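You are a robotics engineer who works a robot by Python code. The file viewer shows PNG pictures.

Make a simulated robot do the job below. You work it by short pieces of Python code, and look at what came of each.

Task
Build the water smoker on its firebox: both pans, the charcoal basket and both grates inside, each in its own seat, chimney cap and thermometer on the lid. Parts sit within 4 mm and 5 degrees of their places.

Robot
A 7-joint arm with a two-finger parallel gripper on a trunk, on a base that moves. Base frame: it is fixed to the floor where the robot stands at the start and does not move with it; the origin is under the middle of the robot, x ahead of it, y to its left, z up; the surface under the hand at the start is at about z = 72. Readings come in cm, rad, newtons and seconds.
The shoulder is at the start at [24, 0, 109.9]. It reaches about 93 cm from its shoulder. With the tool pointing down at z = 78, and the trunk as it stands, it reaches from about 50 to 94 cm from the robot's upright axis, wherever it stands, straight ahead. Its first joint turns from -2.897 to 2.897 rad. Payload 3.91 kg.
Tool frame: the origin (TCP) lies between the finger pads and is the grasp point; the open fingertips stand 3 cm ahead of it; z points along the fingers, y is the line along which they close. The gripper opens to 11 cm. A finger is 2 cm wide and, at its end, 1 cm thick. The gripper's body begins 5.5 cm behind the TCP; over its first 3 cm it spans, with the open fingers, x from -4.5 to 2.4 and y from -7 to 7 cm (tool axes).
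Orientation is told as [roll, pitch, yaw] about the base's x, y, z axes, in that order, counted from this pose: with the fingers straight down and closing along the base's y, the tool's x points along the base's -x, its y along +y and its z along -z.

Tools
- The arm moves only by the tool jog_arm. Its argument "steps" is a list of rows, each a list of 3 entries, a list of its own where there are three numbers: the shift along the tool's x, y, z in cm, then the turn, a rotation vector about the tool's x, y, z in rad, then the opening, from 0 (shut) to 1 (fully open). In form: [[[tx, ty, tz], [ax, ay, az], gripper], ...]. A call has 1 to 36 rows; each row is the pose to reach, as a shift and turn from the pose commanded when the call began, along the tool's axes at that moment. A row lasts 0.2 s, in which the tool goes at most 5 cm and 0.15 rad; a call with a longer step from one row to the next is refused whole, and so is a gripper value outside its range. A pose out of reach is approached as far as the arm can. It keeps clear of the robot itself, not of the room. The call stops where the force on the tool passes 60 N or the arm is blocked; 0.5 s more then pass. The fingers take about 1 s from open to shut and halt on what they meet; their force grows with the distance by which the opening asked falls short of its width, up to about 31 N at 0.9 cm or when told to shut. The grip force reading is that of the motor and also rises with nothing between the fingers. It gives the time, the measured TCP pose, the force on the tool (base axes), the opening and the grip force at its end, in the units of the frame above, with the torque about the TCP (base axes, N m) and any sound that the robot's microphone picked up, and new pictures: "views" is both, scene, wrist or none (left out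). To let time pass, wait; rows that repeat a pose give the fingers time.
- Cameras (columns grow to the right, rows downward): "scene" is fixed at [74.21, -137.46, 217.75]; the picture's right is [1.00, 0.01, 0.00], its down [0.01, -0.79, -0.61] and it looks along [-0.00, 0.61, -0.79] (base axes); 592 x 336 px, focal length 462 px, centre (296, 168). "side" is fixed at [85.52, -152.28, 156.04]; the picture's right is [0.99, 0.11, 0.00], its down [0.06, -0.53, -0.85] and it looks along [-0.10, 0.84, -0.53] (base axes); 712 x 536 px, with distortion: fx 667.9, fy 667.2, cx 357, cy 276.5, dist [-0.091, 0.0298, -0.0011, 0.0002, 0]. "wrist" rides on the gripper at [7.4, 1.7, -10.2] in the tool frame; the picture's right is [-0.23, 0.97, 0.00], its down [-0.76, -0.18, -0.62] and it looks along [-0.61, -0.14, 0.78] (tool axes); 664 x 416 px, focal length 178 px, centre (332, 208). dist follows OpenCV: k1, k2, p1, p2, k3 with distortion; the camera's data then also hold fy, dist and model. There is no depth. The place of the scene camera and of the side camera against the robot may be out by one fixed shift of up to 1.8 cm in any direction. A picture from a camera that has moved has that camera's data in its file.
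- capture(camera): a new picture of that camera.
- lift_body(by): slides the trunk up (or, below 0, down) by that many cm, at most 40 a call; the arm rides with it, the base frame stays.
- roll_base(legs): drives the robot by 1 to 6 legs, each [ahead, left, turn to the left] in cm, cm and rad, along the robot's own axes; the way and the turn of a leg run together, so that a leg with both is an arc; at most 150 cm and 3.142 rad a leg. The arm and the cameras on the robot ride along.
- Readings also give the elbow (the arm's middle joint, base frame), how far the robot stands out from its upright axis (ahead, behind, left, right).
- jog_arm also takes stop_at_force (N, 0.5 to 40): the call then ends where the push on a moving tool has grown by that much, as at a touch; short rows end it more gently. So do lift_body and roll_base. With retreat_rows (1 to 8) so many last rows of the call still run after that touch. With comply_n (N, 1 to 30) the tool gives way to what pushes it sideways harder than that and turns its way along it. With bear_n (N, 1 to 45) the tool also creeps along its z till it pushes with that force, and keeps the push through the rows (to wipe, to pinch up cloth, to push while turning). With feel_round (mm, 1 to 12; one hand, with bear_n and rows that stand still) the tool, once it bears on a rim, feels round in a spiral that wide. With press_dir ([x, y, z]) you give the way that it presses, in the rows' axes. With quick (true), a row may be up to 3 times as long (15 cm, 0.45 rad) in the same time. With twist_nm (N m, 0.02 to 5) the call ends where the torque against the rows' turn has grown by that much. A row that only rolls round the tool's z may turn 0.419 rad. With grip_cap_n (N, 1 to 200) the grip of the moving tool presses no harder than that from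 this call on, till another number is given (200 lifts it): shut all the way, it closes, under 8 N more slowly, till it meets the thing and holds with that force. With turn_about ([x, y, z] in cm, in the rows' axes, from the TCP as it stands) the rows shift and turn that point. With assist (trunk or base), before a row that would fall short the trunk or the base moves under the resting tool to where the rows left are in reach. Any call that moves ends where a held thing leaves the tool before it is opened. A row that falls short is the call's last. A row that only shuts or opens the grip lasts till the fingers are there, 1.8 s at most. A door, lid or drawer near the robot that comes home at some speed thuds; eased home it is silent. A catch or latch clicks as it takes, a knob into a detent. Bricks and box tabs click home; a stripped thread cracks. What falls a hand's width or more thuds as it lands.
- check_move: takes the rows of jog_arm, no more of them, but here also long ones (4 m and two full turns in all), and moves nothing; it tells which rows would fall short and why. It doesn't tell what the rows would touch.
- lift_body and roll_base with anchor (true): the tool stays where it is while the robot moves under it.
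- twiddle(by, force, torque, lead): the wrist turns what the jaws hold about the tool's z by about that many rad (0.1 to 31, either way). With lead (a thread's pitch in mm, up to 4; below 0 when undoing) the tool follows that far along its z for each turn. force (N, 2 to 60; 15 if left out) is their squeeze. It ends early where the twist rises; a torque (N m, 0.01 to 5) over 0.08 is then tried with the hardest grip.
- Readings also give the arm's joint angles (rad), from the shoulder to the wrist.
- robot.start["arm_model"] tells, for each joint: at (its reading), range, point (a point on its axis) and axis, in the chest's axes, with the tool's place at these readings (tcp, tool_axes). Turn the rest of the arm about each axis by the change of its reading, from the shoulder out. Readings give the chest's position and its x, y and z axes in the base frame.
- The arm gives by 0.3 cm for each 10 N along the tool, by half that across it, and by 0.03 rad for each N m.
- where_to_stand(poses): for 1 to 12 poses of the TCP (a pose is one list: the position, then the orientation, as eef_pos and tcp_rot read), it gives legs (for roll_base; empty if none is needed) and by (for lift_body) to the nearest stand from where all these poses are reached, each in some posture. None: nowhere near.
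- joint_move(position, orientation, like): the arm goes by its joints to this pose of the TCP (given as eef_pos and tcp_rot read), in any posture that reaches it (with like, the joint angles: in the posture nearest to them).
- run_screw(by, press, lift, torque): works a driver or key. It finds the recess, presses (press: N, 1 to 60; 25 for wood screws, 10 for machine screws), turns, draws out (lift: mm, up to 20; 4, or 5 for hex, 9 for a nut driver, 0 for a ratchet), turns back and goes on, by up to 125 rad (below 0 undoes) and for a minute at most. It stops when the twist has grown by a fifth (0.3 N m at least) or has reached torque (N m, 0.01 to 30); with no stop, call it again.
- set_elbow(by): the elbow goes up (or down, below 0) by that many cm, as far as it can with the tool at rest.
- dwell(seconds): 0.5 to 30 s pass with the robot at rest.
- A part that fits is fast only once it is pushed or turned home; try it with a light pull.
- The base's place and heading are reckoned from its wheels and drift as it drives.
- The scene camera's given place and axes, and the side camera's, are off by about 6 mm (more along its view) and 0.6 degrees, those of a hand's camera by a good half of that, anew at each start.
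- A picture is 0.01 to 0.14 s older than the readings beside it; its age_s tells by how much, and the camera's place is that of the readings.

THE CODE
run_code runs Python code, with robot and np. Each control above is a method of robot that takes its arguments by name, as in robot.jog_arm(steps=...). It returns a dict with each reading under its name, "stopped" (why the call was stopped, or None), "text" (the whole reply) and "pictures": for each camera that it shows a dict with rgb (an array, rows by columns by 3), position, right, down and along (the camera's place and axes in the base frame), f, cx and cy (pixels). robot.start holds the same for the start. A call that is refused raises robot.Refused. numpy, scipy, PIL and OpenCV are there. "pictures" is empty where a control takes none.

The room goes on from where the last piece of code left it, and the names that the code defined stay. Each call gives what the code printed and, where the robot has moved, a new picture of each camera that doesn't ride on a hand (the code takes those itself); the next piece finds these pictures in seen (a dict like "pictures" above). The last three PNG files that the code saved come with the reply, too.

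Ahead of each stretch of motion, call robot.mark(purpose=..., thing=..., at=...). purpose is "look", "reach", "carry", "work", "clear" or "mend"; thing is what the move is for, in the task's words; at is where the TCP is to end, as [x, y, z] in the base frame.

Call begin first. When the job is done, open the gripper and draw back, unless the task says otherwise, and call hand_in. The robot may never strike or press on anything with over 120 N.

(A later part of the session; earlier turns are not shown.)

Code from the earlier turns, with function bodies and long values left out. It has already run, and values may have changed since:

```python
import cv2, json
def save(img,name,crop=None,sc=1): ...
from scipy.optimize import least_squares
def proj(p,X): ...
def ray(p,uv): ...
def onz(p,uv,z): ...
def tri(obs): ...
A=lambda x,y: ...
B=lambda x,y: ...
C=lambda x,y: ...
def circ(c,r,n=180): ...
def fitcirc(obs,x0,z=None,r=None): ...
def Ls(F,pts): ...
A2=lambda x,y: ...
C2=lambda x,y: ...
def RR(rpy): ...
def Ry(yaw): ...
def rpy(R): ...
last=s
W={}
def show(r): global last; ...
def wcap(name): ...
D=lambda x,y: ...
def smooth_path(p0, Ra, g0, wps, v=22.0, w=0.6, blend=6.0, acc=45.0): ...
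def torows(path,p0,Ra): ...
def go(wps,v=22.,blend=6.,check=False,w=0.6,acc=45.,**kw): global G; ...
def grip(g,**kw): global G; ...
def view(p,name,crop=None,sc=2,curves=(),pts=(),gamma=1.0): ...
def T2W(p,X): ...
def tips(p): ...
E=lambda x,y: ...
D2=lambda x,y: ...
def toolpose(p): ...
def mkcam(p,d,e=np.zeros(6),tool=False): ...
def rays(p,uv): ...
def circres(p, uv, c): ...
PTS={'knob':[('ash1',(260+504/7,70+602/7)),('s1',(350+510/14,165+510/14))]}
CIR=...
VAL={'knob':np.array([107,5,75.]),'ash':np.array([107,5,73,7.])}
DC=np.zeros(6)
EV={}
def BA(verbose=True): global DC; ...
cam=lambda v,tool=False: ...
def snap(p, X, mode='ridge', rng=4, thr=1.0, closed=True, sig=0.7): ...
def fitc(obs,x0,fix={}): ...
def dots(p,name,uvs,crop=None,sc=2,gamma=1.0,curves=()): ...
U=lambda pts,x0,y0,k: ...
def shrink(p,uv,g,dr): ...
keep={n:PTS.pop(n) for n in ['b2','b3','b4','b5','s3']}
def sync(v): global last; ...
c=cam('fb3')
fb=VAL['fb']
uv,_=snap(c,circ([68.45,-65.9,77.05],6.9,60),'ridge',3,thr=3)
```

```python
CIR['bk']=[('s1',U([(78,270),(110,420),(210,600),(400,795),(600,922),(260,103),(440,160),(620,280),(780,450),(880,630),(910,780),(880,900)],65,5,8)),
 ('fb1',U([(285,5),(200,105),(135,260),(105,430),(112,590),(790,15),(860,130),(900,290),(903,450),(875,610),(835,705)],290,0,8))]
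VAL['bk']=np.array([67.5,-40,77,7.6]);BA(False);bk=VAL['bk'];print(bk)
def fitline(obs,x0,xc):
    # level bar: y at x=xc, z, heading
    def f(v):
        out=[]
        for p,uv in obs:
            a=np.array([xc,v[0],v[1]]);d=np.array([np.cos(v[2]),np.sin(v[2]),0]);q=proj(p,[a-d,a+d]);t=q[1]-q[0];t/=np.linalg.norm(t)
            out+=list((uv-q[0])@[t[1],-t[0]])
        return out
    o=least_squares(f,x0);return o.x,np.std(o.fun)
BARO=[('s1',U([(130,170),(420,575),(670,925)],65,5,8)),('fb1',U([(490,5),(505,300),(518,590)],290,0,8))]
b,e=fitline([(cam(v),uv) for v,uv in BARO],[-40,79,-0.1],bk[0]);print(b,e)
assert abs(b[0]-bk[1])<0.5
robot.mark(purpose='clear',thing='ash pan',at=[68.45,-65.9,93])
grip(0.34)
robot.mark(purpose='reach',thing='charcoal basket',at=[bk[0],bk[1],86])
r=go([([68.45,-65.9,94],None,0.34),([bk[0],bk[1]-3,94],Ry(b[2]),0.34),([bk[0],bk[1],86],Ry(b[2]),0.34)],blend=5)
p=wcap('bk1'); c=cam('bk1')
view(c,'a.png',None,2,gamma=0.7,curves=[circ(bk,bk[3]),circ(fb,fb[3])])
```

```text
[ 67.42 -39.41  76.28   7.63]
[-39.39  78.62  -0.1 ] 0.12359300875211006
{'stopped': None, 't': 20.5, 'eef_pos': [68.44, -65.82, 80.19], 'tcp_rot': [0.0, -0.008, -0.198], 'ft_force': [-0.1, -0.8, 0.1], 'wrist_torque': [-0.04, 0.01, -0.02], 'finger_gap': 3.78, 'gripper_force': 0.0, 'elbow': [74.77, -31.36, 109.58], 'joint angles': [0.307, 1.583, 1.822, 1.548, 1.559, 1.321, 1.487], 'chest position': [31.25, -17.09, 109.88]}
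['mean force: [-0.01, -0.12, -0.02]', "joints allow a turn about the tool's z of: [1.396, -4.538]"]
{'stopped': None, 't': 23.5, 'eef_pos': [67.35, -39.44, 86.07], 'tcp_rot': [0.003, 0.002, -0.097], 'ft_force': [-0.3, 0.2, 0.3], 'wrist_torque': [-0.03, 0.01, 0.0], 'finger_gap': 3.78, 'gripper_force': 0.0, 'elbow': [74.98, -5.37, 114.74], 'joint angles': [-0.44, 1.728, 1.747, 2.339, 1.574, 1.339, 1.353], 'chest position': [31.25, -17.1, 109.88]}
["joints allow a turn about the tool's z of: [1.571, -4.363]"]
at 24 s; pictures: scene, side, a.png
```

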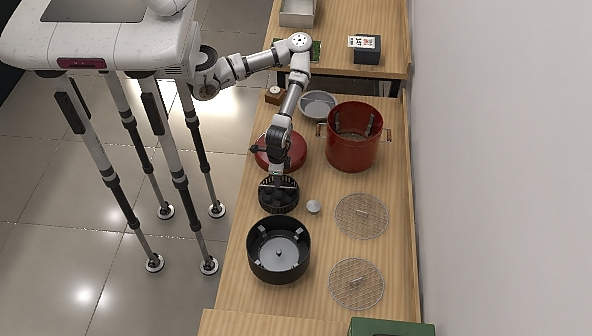

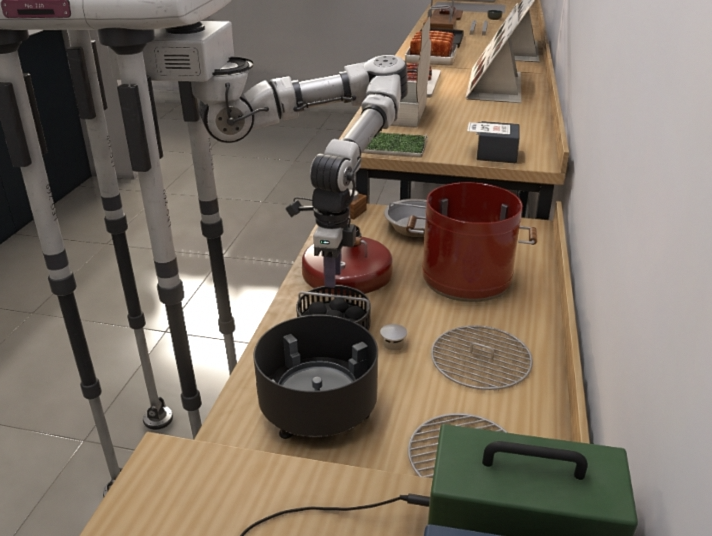

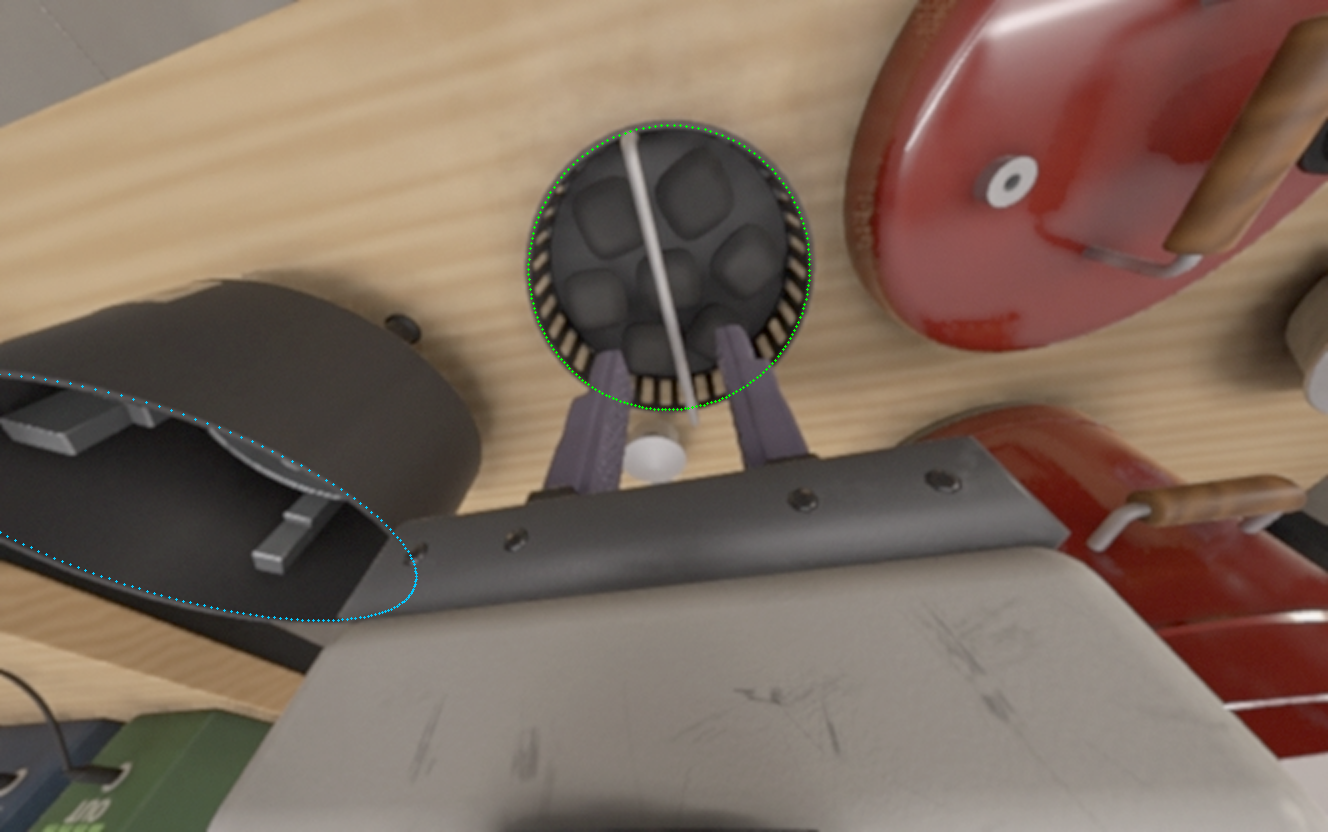

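```python
def addc(name,v,mode='ridge',dr=0.,rng=2.5,thr=2,mask=None,n=72):
    c=cam(v);g=VAL[name].copy();g[3]+=dr
    uv,_=snap(c,circ(g,g[3],n),mode,rng,thr=thr)
    uv=uv[~onhand(uv,W[v]['gap'])]
    if mask: uv=uv[mask(uv)]
    g2,e=fitc([(c,uv)],g,{3:g[3]}); uv=shrink(c,uv,g2,dr)
    CIR[name]=[o for o in CIR.get(name,[]) if o[0]!=v]+[(v,uv)];print(name,v,len(uv),g2,e);return uv
def onhand(uv,gap):
    m=uv[:,1]>np.where(uv[:,0]<200,255+(200-uv[:,0])*1.5,np.where(uv[:,0]>487,212+(uv[:,0]-487)*1.1,257-(uv[:,0]-200)*0.153))
    ct=cam('start',True)
    for sy in(-1,1):
        h=cv2.convexHull(proj(ct,[[sx*1.05,sy*(gap/2+t),z] for sx in(-1,1) for t,z in[(0,3),(1,3),(1.7,0.3),(2,-5),(0,-5)]]).astype(np.float32))
        m|=np.array([cv2.pointPolygonTest(h,(float(u[0]),float(u[1])),True)>-3 for u in uv])
    return m
addc('bk','bk1',[1,0,-1],0.13,thr=5);addc('fb','bk1','ridge',thr=1)
PTS['port'].append(('bk1',U((1012,182),0,0,2)))
BA(False);bk=VAL['bk'];fb=VAL['fb'];print(bk,fb,DC)
d=np.array([np.cos(b[2]),np.sin(b[2]),0])
uv,_=snap(cam('bk1'),np.array([bk[0],b[0],b[1]])+np.outer(np.linspace(-6,3,12),d),'ridge',4,closed=False,sig=2.2)
b,e=fitline([(cam(v),u) for v,u in BARO+[('bk1',uv)]],b,bk[0]);print(b.tolist(),e)
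assert abs(b[0]-bk[1])<0.25 and abs(b[1]-78.6)<0.5
sync('bk1')
robot.mark(purpose='reach',thing='charcoal basket',at=[bk[0],bk[1],80.0])
r=go([([bk[0],(bk[1]+b[0])/2,80.0],Ry(b[2]),0.25)],v=10)
r=grip(0)
p=wcap('bk2');c=cam('bk2')
view(c,'a.png',None,2,gamma=0.7,curves=[circ(bk,bk[3])])
```

```text
bk bk1 55 [ 67.39 -39.36  76.47   7.76] 0.09
fb bk1 32 [ 68.28 -65.33  85.45  10.26] 0.15
[ 67.39 -39.36  76.36   7.64] [ 68.41 -65.83  85.13  10.28] [-0.14 -0.32  0.38  0.    0.    0.  ]
[-39.35292446663376, 78.68789010579334, -0.09406032628752999] 0.10541434386320028
{'stopped': None, 't': 24.8, 'eef_pos': [67.45, -39.29, 80.09], 'tcp_rot': [-0.003, 0.005, -0.095], 'ft_force': [0.4, -0.3, -0.1], 'wrist_torque': [-0.03, -0.02, -0.04], 'finger_gap': 2.7, 'gripper_force': 0.1, 'elbow': [75.65, -5.75, 111.47], 'joint angles': [-0.41, 1.649, 1.901, 2.306, 1.731, 1.269, 1.333], 'chest position': [31.25, -17.1, 109.88]}
["joints allow a turn about the tool's z of: [1.571, -4.538]"]
{'stopped': None, 't': 25.8, 'eef_pos': [67.42, -39.28, 80.1], 'tcp_rot': [-0.004, -0.006, -0.095], 'ft_force': [0.6, 1.1, 0.2], 'wrist_torque': [-0.01, -0.02, 0.02], 'finger_gap': 0.47, 'gripper_force': 30.9, 'elbow': [75.63, -5.97, 111.44], 'joint angles': [-0.408, 1.653, 1.902, 2.311, 1.742, 1.271, 1.321], 'chest position': [31.25, -17.09, 109.88]}
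['mean force: [-0.11, 0.37, -0.07]', "joints allow a turn about the tool's z of: [1.571, -4.538]"]
at 26 s; pictures: scene, side, a.png
```

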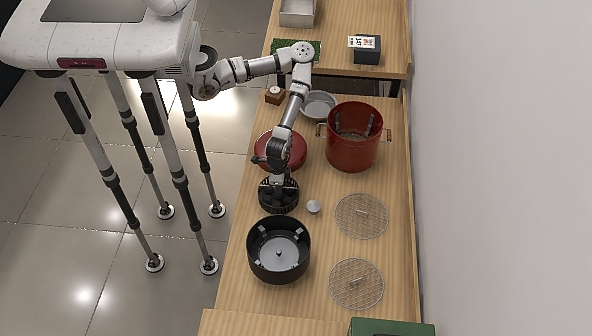

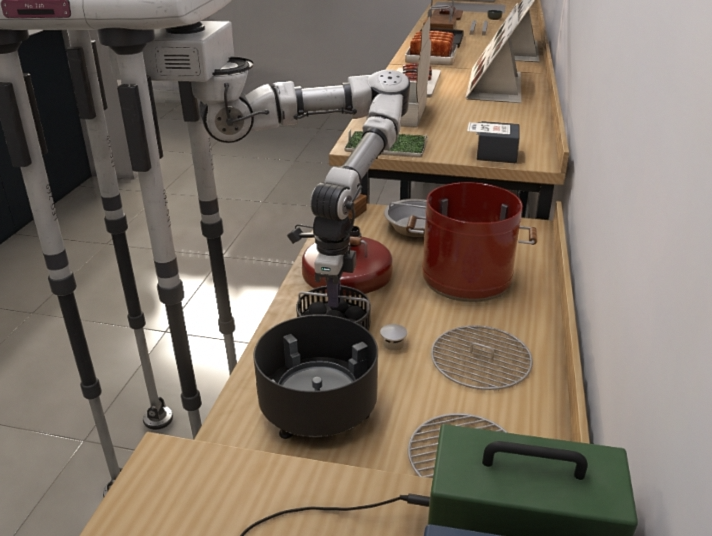

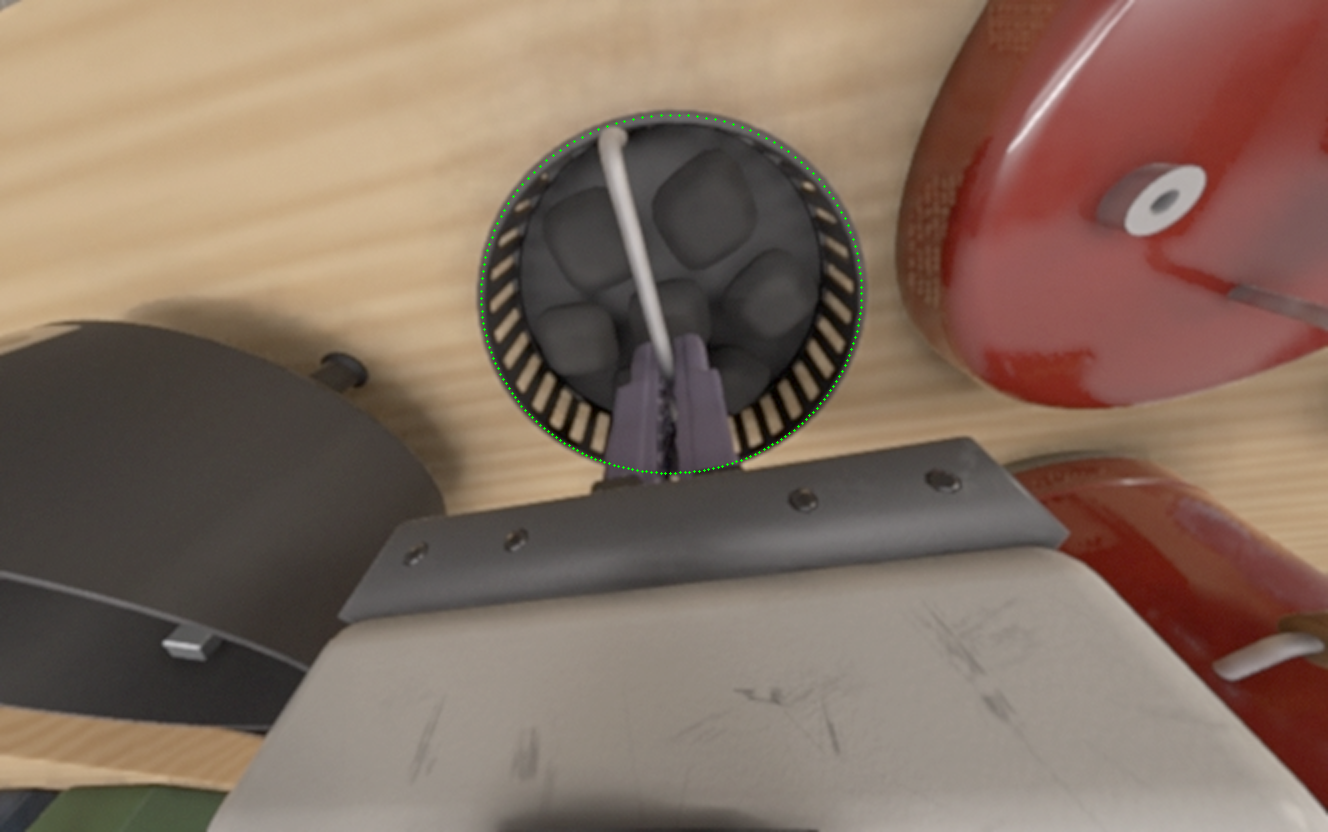

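```python
addc('bk','bk2',[1,0,-1],0.13,thr=5);PTS['port'].append(('bk2',U((1165,201),0,0,2)));BA(False);bk=VAL['bk'];fb=VAL['fb'];print(bk,fb,DC)
c=cam('bk2');print('in tool',c['R'].T@(bk[:3]-c['tcp']))
sync('bk2')
robot.mark(purpose='carry',thing='charcoal basket',at=[fb[0],fb[1],87.3])
r=go([([bk[0],bk[1],98],Ry(-0.095),0),([fb[0],fb[1],98],None,0),([fb[0],fb[1],91.5],None,0)],v=18,blend=4)
p=wcap('bk3');c=cam('bk3')
g=np.r_[c['tcp']-[0,0,3.7],bk[3]]
uv,_=snap(c,circ(g,g[3],72),'ridge',3,thr=1);uv=uv[~onhand(uv,0.5)];g,e=fitc([(c,uv)],g,{3:bk[3]});print('basket',g,e,c['tcp'])
addc('fb','bk3','out',0.15,thr=6)
view(c,'a.png',None,2,gamma=0.7,curves=[circ(g,g[3]),circ(fb,fb[3])])
```

```text
bk bk2 57 [ 67.42 -39.36  76.44   7.77] 0.1
[ 67.4  -39.36  76.4    7.64] [ 68.41 -65.82  85.15  10.28] [-0.13 -0.32  0.38  0.    0.    0.  ]
in tool [ 0.08 -0.    3.63]
{'stopped': None, 't': 29.6, 'eef_pos': [68.43, -65.95, 91.29], 'tcp_rot': [0.006, 0.007, -0.098], 'ft_force': [0.7, 0.3, -5.4], 'wrist_torque': [0.03, 0.02, 0.01], 'finger_gap': 0.47, 'gripper_force': 30.6, 'elbow': [73.84, -30.65, 115.89], 'joint angles': [0.288, 1.749, 1.7, 1.567, 1.384, 1.449, 1.407], 'chest position': [31.21, -17.21, 109.92]}
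["joints allow a turn about the tool's z of: [1.571, -4.538]"]
basket [ 68.19 -65.86  87.76   7.64] 0.29 [ 68.4  -65.9   91.27]
fb bk3 53 [ 68.44 -65.8   85.09  10.43] 0.12
at 30 s; pictures: scene, side, a.png
```

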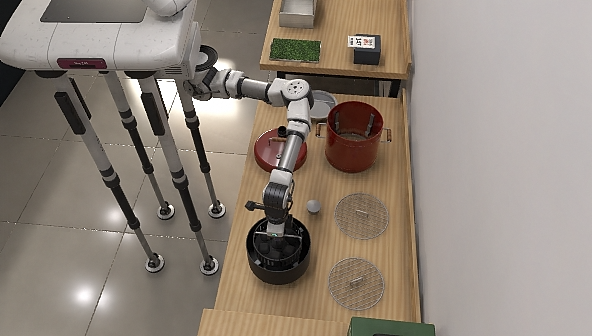

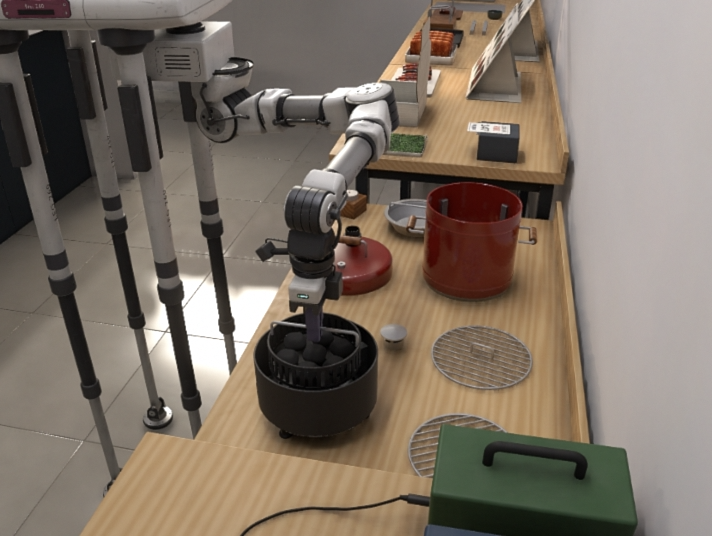

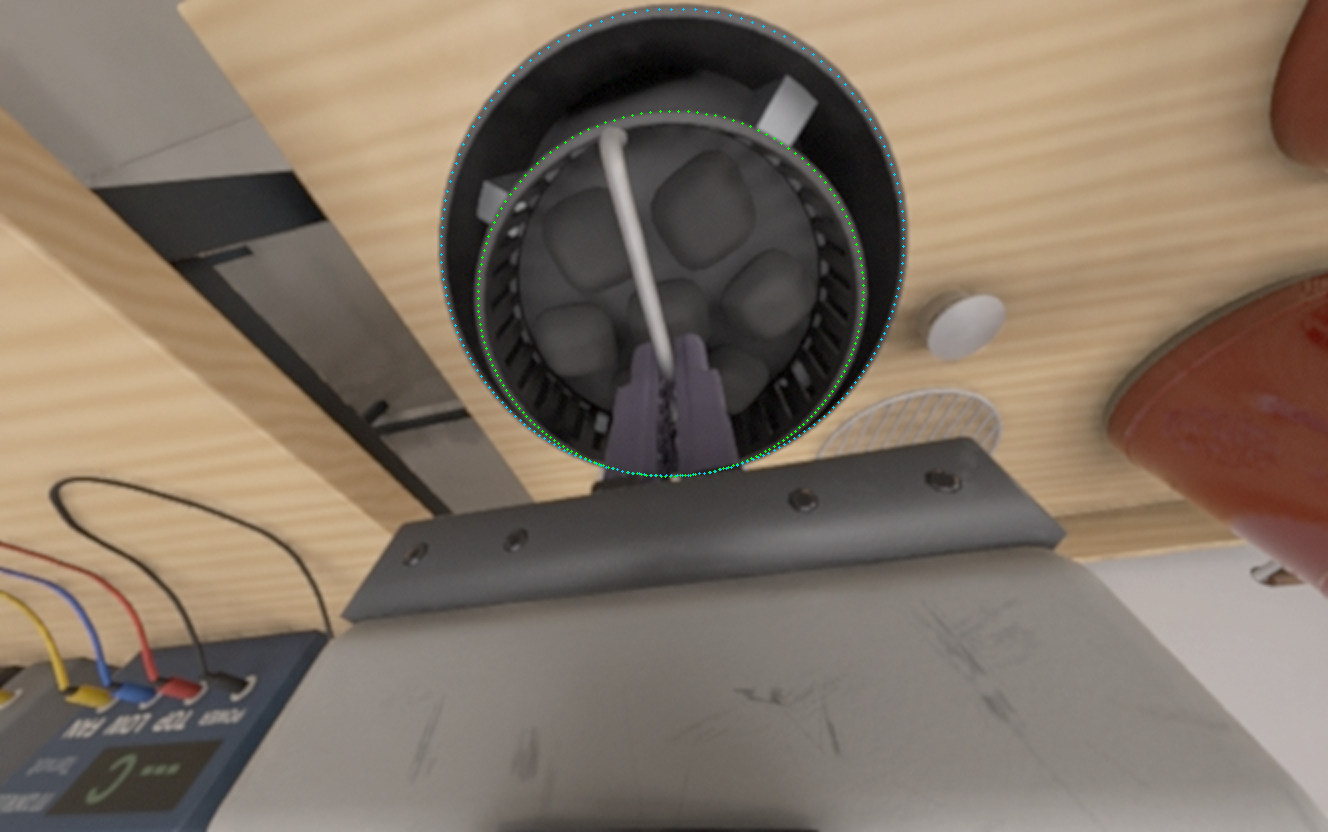

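```python
BA(False);fb=VAL['fb'];print(fb);sync('bk3')
r=go([([fb[0]+.08,fb[1],90.5],Ry(-0.095),0),([fb[0]+.08,fb[1],86.8],None,0)],v=4,stop_at_force=7)
p=wcap('bk4');c=cam('bk4')
g=np.r_[T2W(c,[.08,0,3.63])[0],bk[3]];print(g)
view(c,'a.png',None,2,gamma=0.7,curves=[circ(g,g[3]),circ(fb,fb[3])])
```

```text
[ 68.41 -65.81  85.15  10.27]
{'stopped': "stopped in row 7: the force on the tool changed by as much as was asked; the commanded pose now lies on the row's line, as far along as the tool got", 't': 32.1, 'eef_pos': [68.47, -65.94, 87.78], 'tcp_rot': [-0.001, -0.004, -0.088], 'ft_force': [0.0, 0.2, -2.0], 'wrist_torque': [-0.01, -0.07, 0.02], 'finger_gap': 0.47, 'gripper_force': 30.7, 'elbow': [74.62, -30.81, 113.98], 'joint angles': [0.288, 1.703, 1.749, 1.574, 1.44, 1.393, 1.389], 'chest position': [31.19, -17.19, 109.91]}
["joints allow a turn about the tool's z of: [1.571, -4.538]", "stopped in row 7: the force on the tool changed by as much as was asked; the commanded pose now lies on the row's line, as far along as the tool got"]
[ 68.43 -65.89  84.11   7.64]
at 32 s; pictures: scene, side, a.png
```

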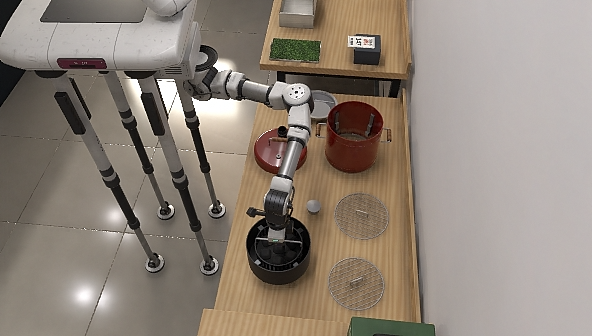

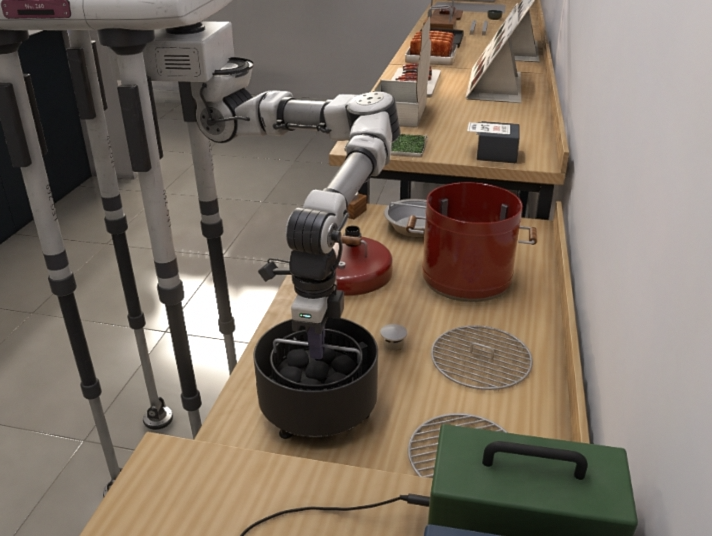

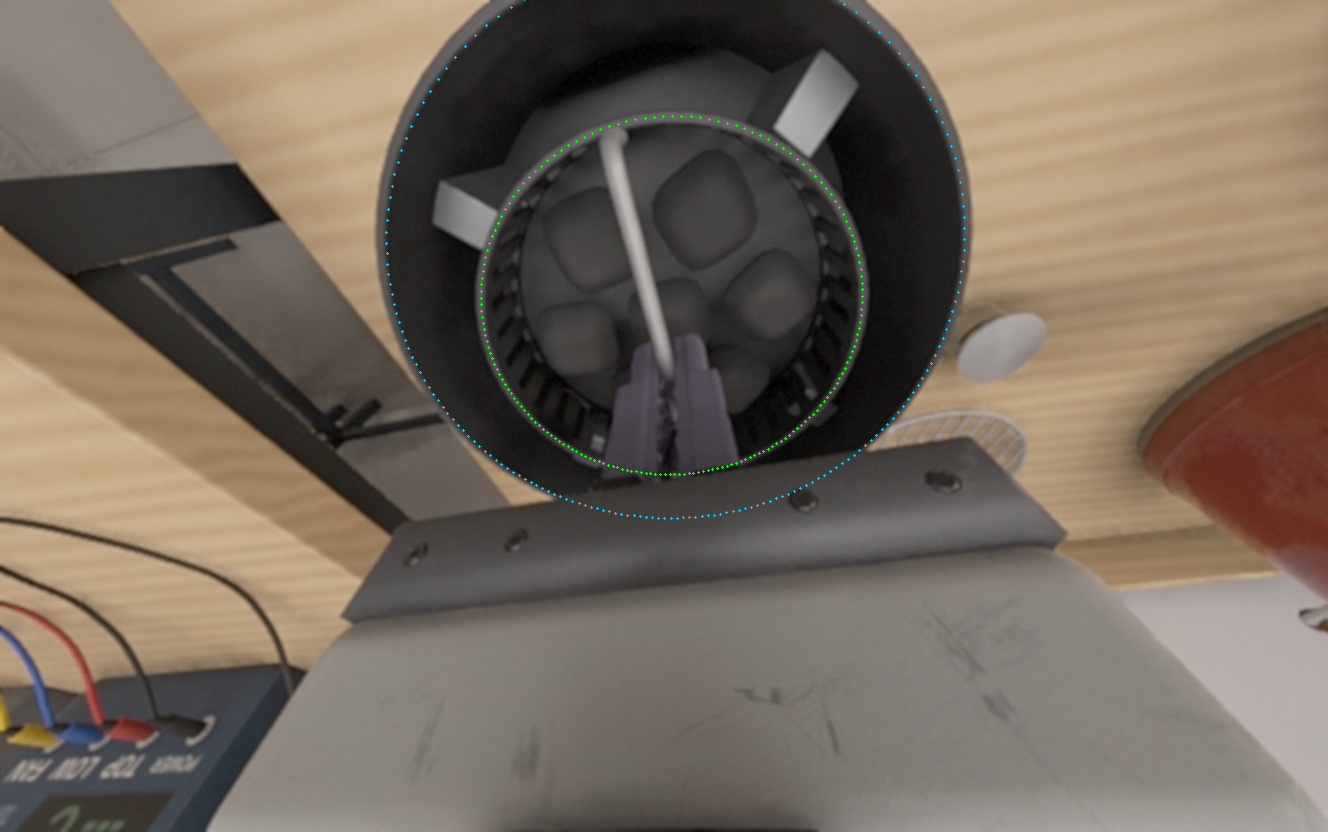

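```python
addc('fb','bk4','out',0.15,thr=6,rng=3.5)
CIR['ba']=[('s1',U([(462,425),(478,392),(520,369),(570,363),(620,378),(660,412),(679,455),(674,478)],0,0,2)),('fb1',U([(960,432),(1000,407),(1060,384),(1120,374),(1170,380),(1200,405),(1190,452),(1140,495),(1090,520)],0,0,2))]
VAL['ba']=np.array([95.6,-18.4,91.5,10.3]);BA(False);ba=VAL['ba'];print(ba,VAL['fb'])
view(cam('s1'),'a.png',(220,130,350,260),8,gamma=0.7,curves=[circ(ba,ba[3]),circ([ba[0],ba[1],71.9],9.75)])
view(cam('fb1'),'b.png',(400,125,620,275),5.5,gamma=0.7,curves=[circ(ba,ba[3]),circ([ba[0],ba[1],73.2],10.45)])
view(cam('bk4'),'c.png',(555,140,664,330),6,gamma=0.7,curves=[circ([ba[0],ba[1],71.9],9.95),circ([ba[0],ba[1],73.2],10.45)])
```

```text
fb bk4 29 [ 68.31 -65.85  85.27  10.42] 0.15
[ 95.9  -17.68  91.68  10.28] [ 68.39 -65.83  85.17  10.28]
at 32 s; pictures: a.png, b.png, c.png
```

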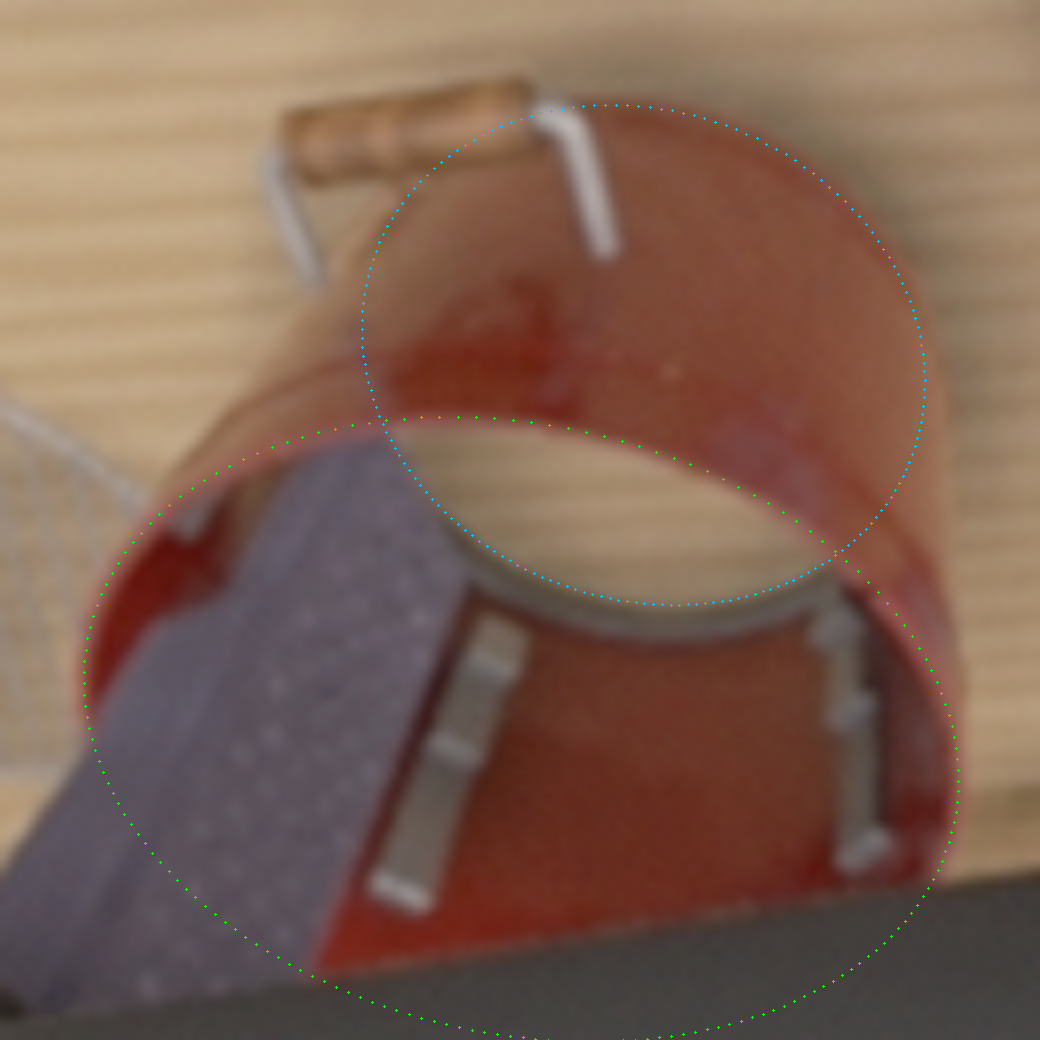

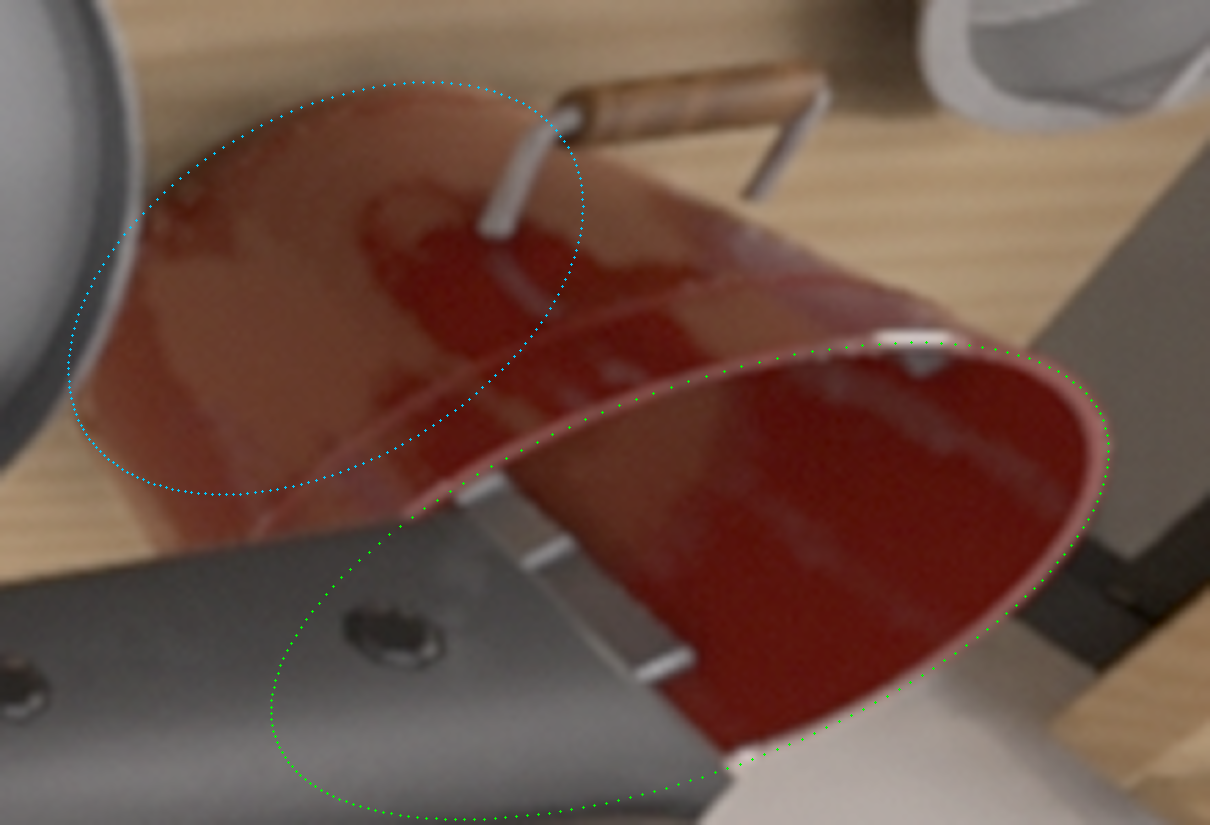

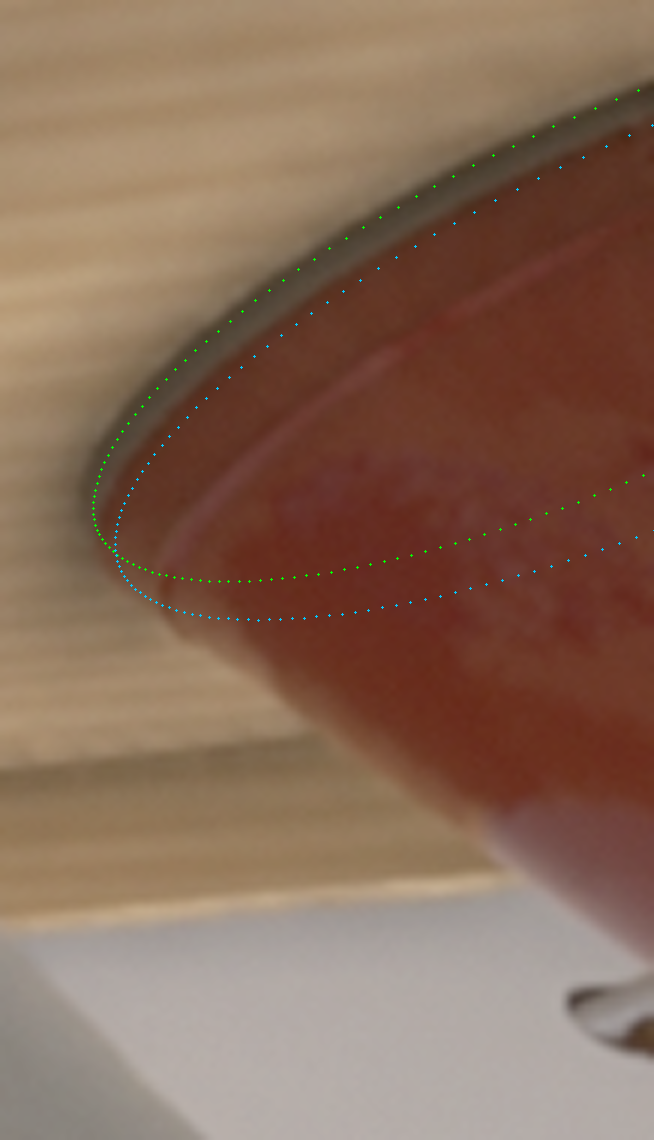

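```python
h1,e1=tri([(cam('s1'),U((317,282),220,130,8)),(cam('fb1'),U((497,230),400,125,5.5))]);h2,e2=tri([(cam('s1'),U((605,250),220,130,8)),(cam('fb1'),U((757,192),400,125,5.5))])
print(h1,e1,h2,e2);m=(h1+h2)/2;bay=np.arctan2(ba[1]-m[1],ba[0]-m[0]);print('barrel yaw',np.degrees(bay))
assert abs(bay)<0.25
gp=ba[:2]+ba[3]*np.array([-np.sin(bay),np.cos(bay)]);print(gp)
robot.mark(purpose='clear',thing='charcoal basket',at=[68.45,-65.9,96])
grip(0.25)
robot.mark(purpose='reach',thing='smoker body',at=[gp[0],gp[1],98])
r=go([([68.45,-65.9,99],None,0.25),([gp[0]-1,gp[1]-3,102],Ry(bay),0.36),([gp[0],gp[1],98],Ry(bay),0.36)],blend=5)
p=wcap('ba1'); c=cam('ba1')
view(c,'a.png',None,2,gamma=0.8,curves=[circ(ba,ba[3]),circ([ba[0],ba[1],71.9],9.75)])
```

```text
[ 85.17 -20.28  84.72] [array([0. , 0.2]), array([ 0. , -0.2])] [ 85.8  -13.29  84.66] [array([-0. , -0.8]), array([-0.3,  1. ])]
barrel yaw -4.915990786838797
[96.78 -7.43]
{'stopped': None, 't': 33.0, 'eef_pos': [68.47, -65.94, 87.78], 'tcp_rot': [-0.001, -0.004, -0.088], 'ft_force': [-0.2, -1.1, -0.1], 'wrist_torque': [0.0, 0.01, -0.01], 'finger_gap': 2.73, 'gripper_force': 0.0, 'elbow': [74.62, -30.81, 113.98], 'joint angles': [0.29, 1.703, 1.749, 1.574, 1.44, 1.393, 1.389], 'chest position': [31.19, -17.18, 109.92]}
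['mean force: [-0.18, 0.11, -0.99]', "joints allow a turn about the tool's z of: [1.571, -4.538]"]
{'stopped': None, 't': 37.5, 'eef_pos': [97.03, -7.45, 97.83], 'tcp_rot': [-0.003, -0.003, -0.093], 'ft_force': [-0.1, -0.5, 0.0], 'wrist_torque': [0.02, -0.01, 0.0], 'finger_gap': 3.83, 'gripper_force': 0.0, 'elbow': [64.88, 9.51, 115.19], 'joint angles': [-0.941, 1.71, 1.503, 1.513, 1.433, 1.642, 2.649], 'chest position': [31.19, -17.18, 109.92]}
["joints allow a turn about the tool's z of: [0.349, -5.76]"]
at 38 s; pictures: scene, side, a.png
```

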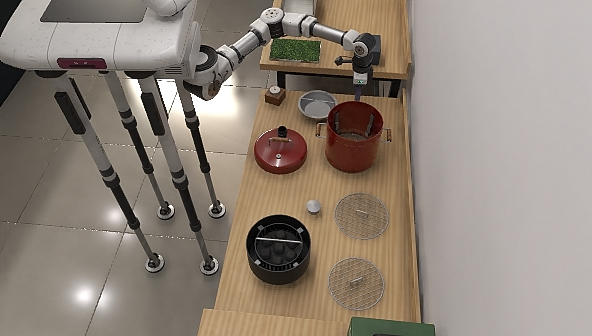

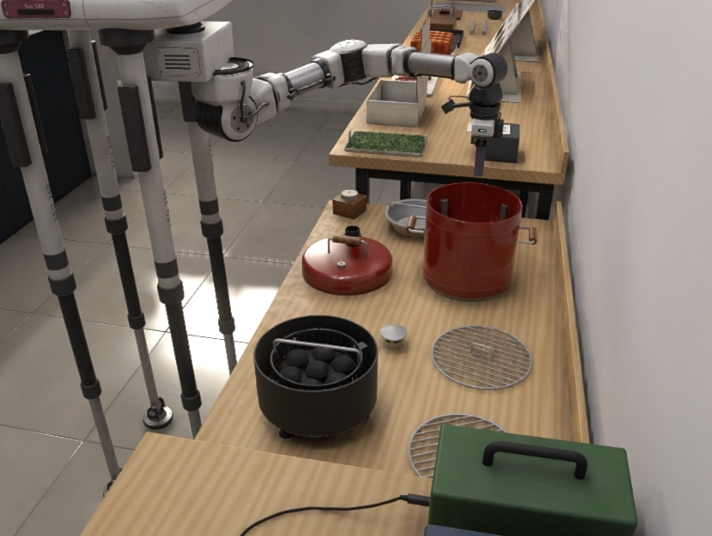

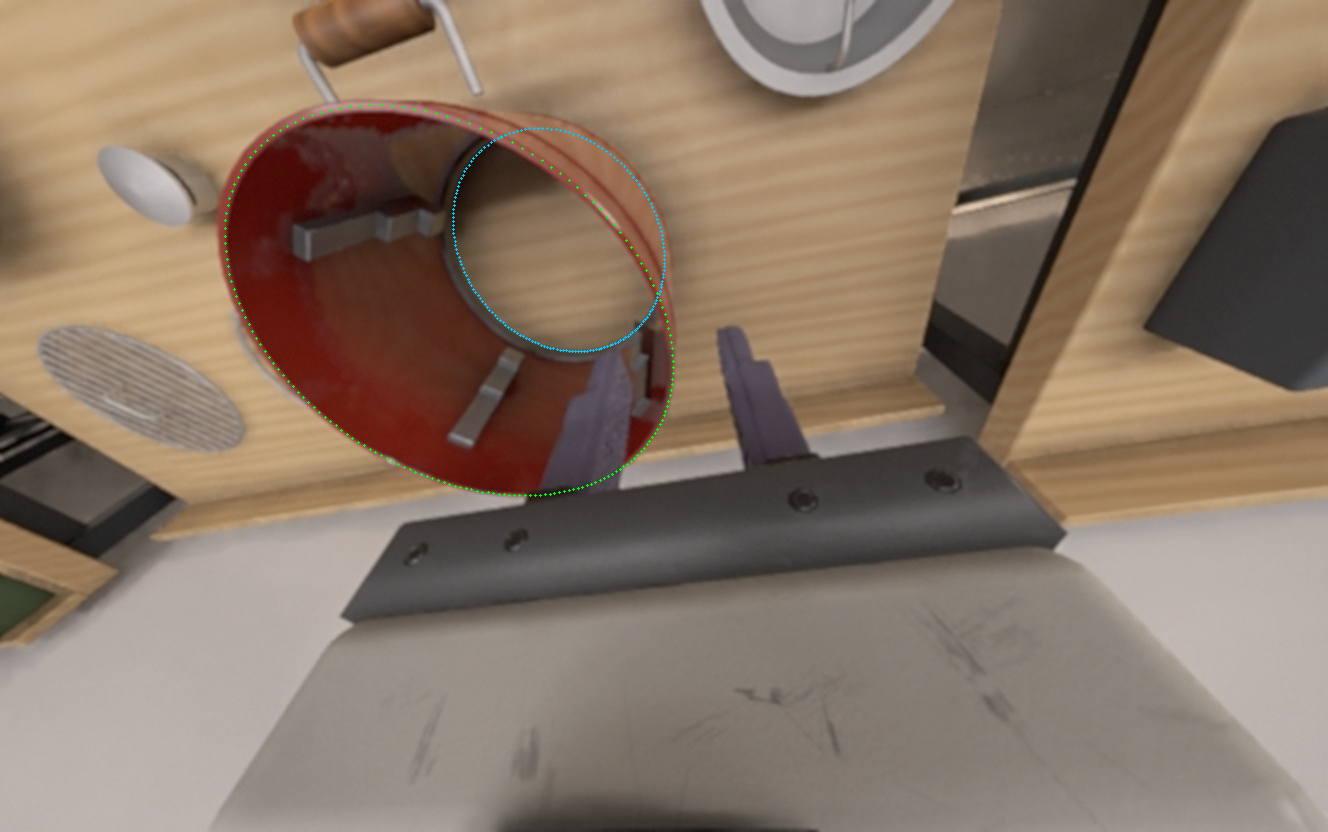

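```python
addc('ba','ba1',[-1,1,0],0.13,thr=4,mask=lambda uv:(uv[:,0]<205)|(uv[:,1]>165));addc('ba','fb1','ridge',thr=3,mask=lambda uv:uv[:,1]<215)
BA(False);ba=VAL['ba'];print(ba,DC)
c=cam('ba1')
for n,a,b_ in [('top',(461,441),(402,893)),('mid',(490,391),(455,750)),('low',(506,366),(490,668))]:
    X,e=tri([(c,U(a,0,0,2)),(cam('s1'),U(b_,220,130,8))]);print(n,X,np.linalg.norm(X[:2]-ba[:2]),e)
gp=ba[:2]+(ba[3]-0.03)*np.array([-np.sin(bay),np.cos(bay)]);print(gp)
sync('ba1')
robot.mark(purpose='reach',thing='smoker body',at=[gp[0],gp[1],ba[2]-3.7])
r=go([([gp[0],gp[1],ba[2]-3.7],Ry(bay),0.25)],v=12)
r=grip(0)
p=wcap('ba2'); c=cam('ba2')
view(c,'a.png',None,2,gamma=0.8,curves=[circ(ba,ba[3]),circ([ba[0],ba[1],71.9],9.75),circ([ba[0],ba[1],73],10.42)])
```

```text
ba ba1 41 [ 95.86 -17.74  91.74  10.41] 0.28
ba fb1 22 [ 95.91 -17.84  91.64  10.28] 0.09
[ 95.88 -17.69  91.7   10.25] [-0.13 -0.33  0.38  0.   -0.    0.  ]
top [101.99 -25.01  88.46] 9.531079586127793 [array([-0.1,  0.1]), array([ 0.1, -0.1])]
mid [101.34 -24.41  83.22] 8.660028575160904 [array([-0.1,  0.1]), array([ 0., -0.])]
low [101.05 -24.01  79.73] 8.165150115225634 [array([ 0.3, -0.3]), array([-0.2,  0.2])]
[96.75 -7.5 ]
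{'stopped': None, 't': 39.1, 'eef_pos': [96.77, -7.56, 88.12], 'tcp_rot': [-0.002, 0.002, -0.083], 'ft_force': [0.1, 0.8, 0.7], 'wrist_torque': [0.06, 0.02, 0.01], 'finger_gap': 2.82, 'gripper_force': 0.1, 'elbow': [65.26, 10.29, 110.29], 'joint angles': [-0.948, 1.592, 1.623, 1.552, 1.546, 1.52, 2.621], 'chest position': [31.19, -17.18, 109.92]}
["joints allow a turn about the tool's z of: [0.349, -5.585]"]
{'stopped': None, 't': 40.3, 'eef_pos': [96.76, -7.54, 88.11], 'tcp_rot': [0.0, 0.002, -0.075], 'ft_force': [-0.4, 1.8, -0.2], 'wrist_torque': [0.2, 0.01, 0.21], 'finger_gap': 0.34, 'gripper_force': 30.7, 'elbow': [65.11, 9.83, 110.55], 'joint angles': [-0.948, 1.593, 1.623, 1.553, 1.546, 1.52, 2.615], 'chest position': [31.19, -17.17, 109.92]}
['mean force: [-0.11, 0.28, 0.19]', "joints allow a turn about the tool's z of: [0.349, -5.585]"]
at 40 s; pictures: scene, side, a.png
```

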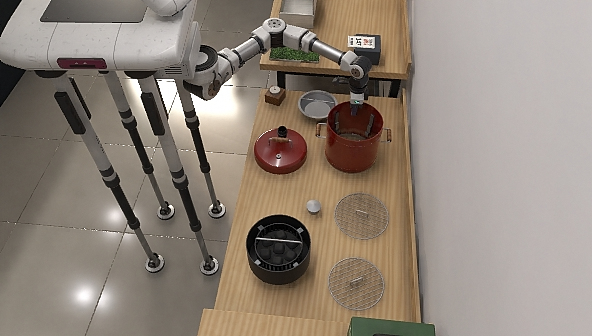

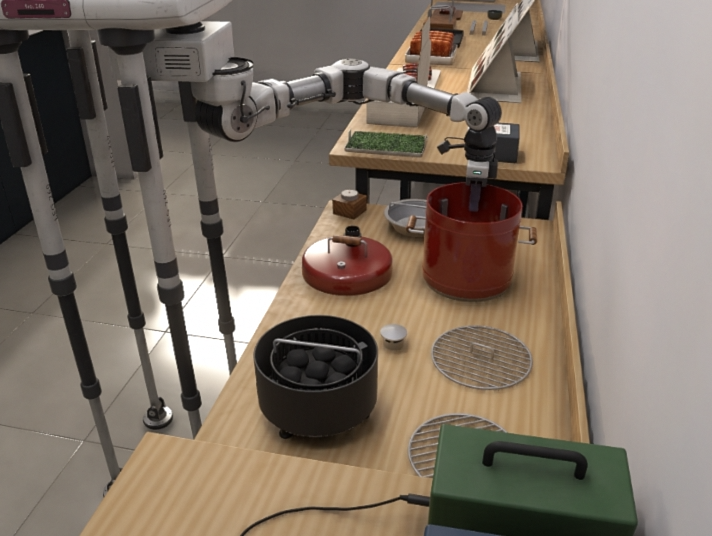

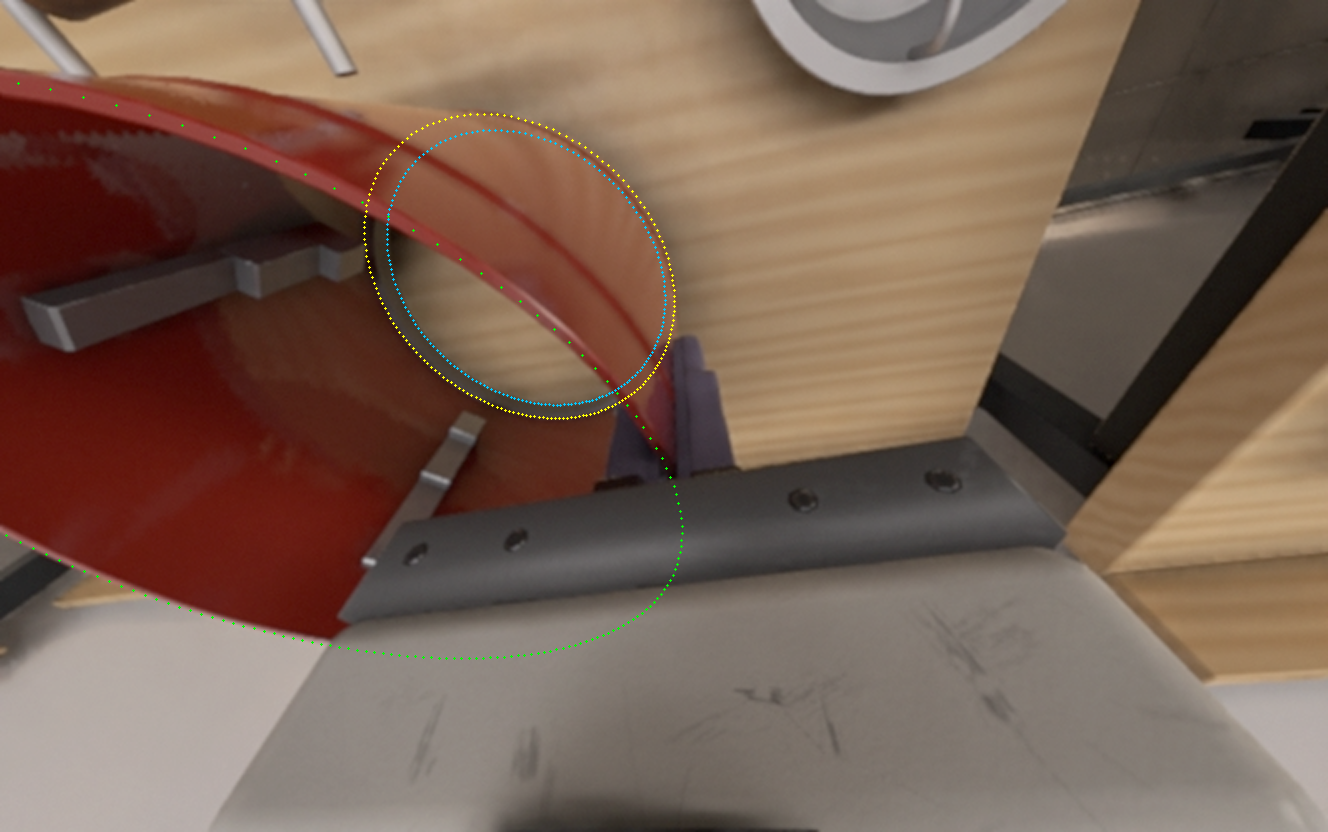

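```python
robot.mark(purpose='carry',thing='smoker body',at=[69.2,-55.6,100.3])
sync('ba2')
r=go([([96.76,-7.53,92.5],Ry(-0.08),0)],v=7)
p=wcap('ba3'); c=cam('ba3')
c2=cam('ba2')
def intool(c,X): return (np.atleast_2d(X)-c['tcp'])@c['R']
BC=[intool(c2,x) for x in [circ(ba,ba[3]),circ([ba[0],ba[1],71.9],9.75),circ([ba[0],ba[1],73],10.42)]]
view(c,'a.png',None,2,gamma=0.8,curves=[T2W(c,x) for x in BC])
```

```text
{'stopped': None, 't': 41.6, 'eef_pos': [96.81, -7.52, 92.46], 'tcp_rot': [0.022, 0.0, -0.09], 'ft_force': [-0.3, 0.4, -11.6], 'wrist_torque': [1.13, -0.11, -0.05], 'finger_gap': 0.34, 'gripper_force': 30.9, 'elbow': [65.21, 9.68, 112.99], 'joint angles': [-0.942, 1.658, 1.578, 1.555, 1.503, 1.574, 2.616], 'chest position': [31.38, -17.14, 109.8]}
["joints allow a turn about the tool's z of: [0.349, -5.76]"]
at 42 s; pictures: scene, side, a.png
```

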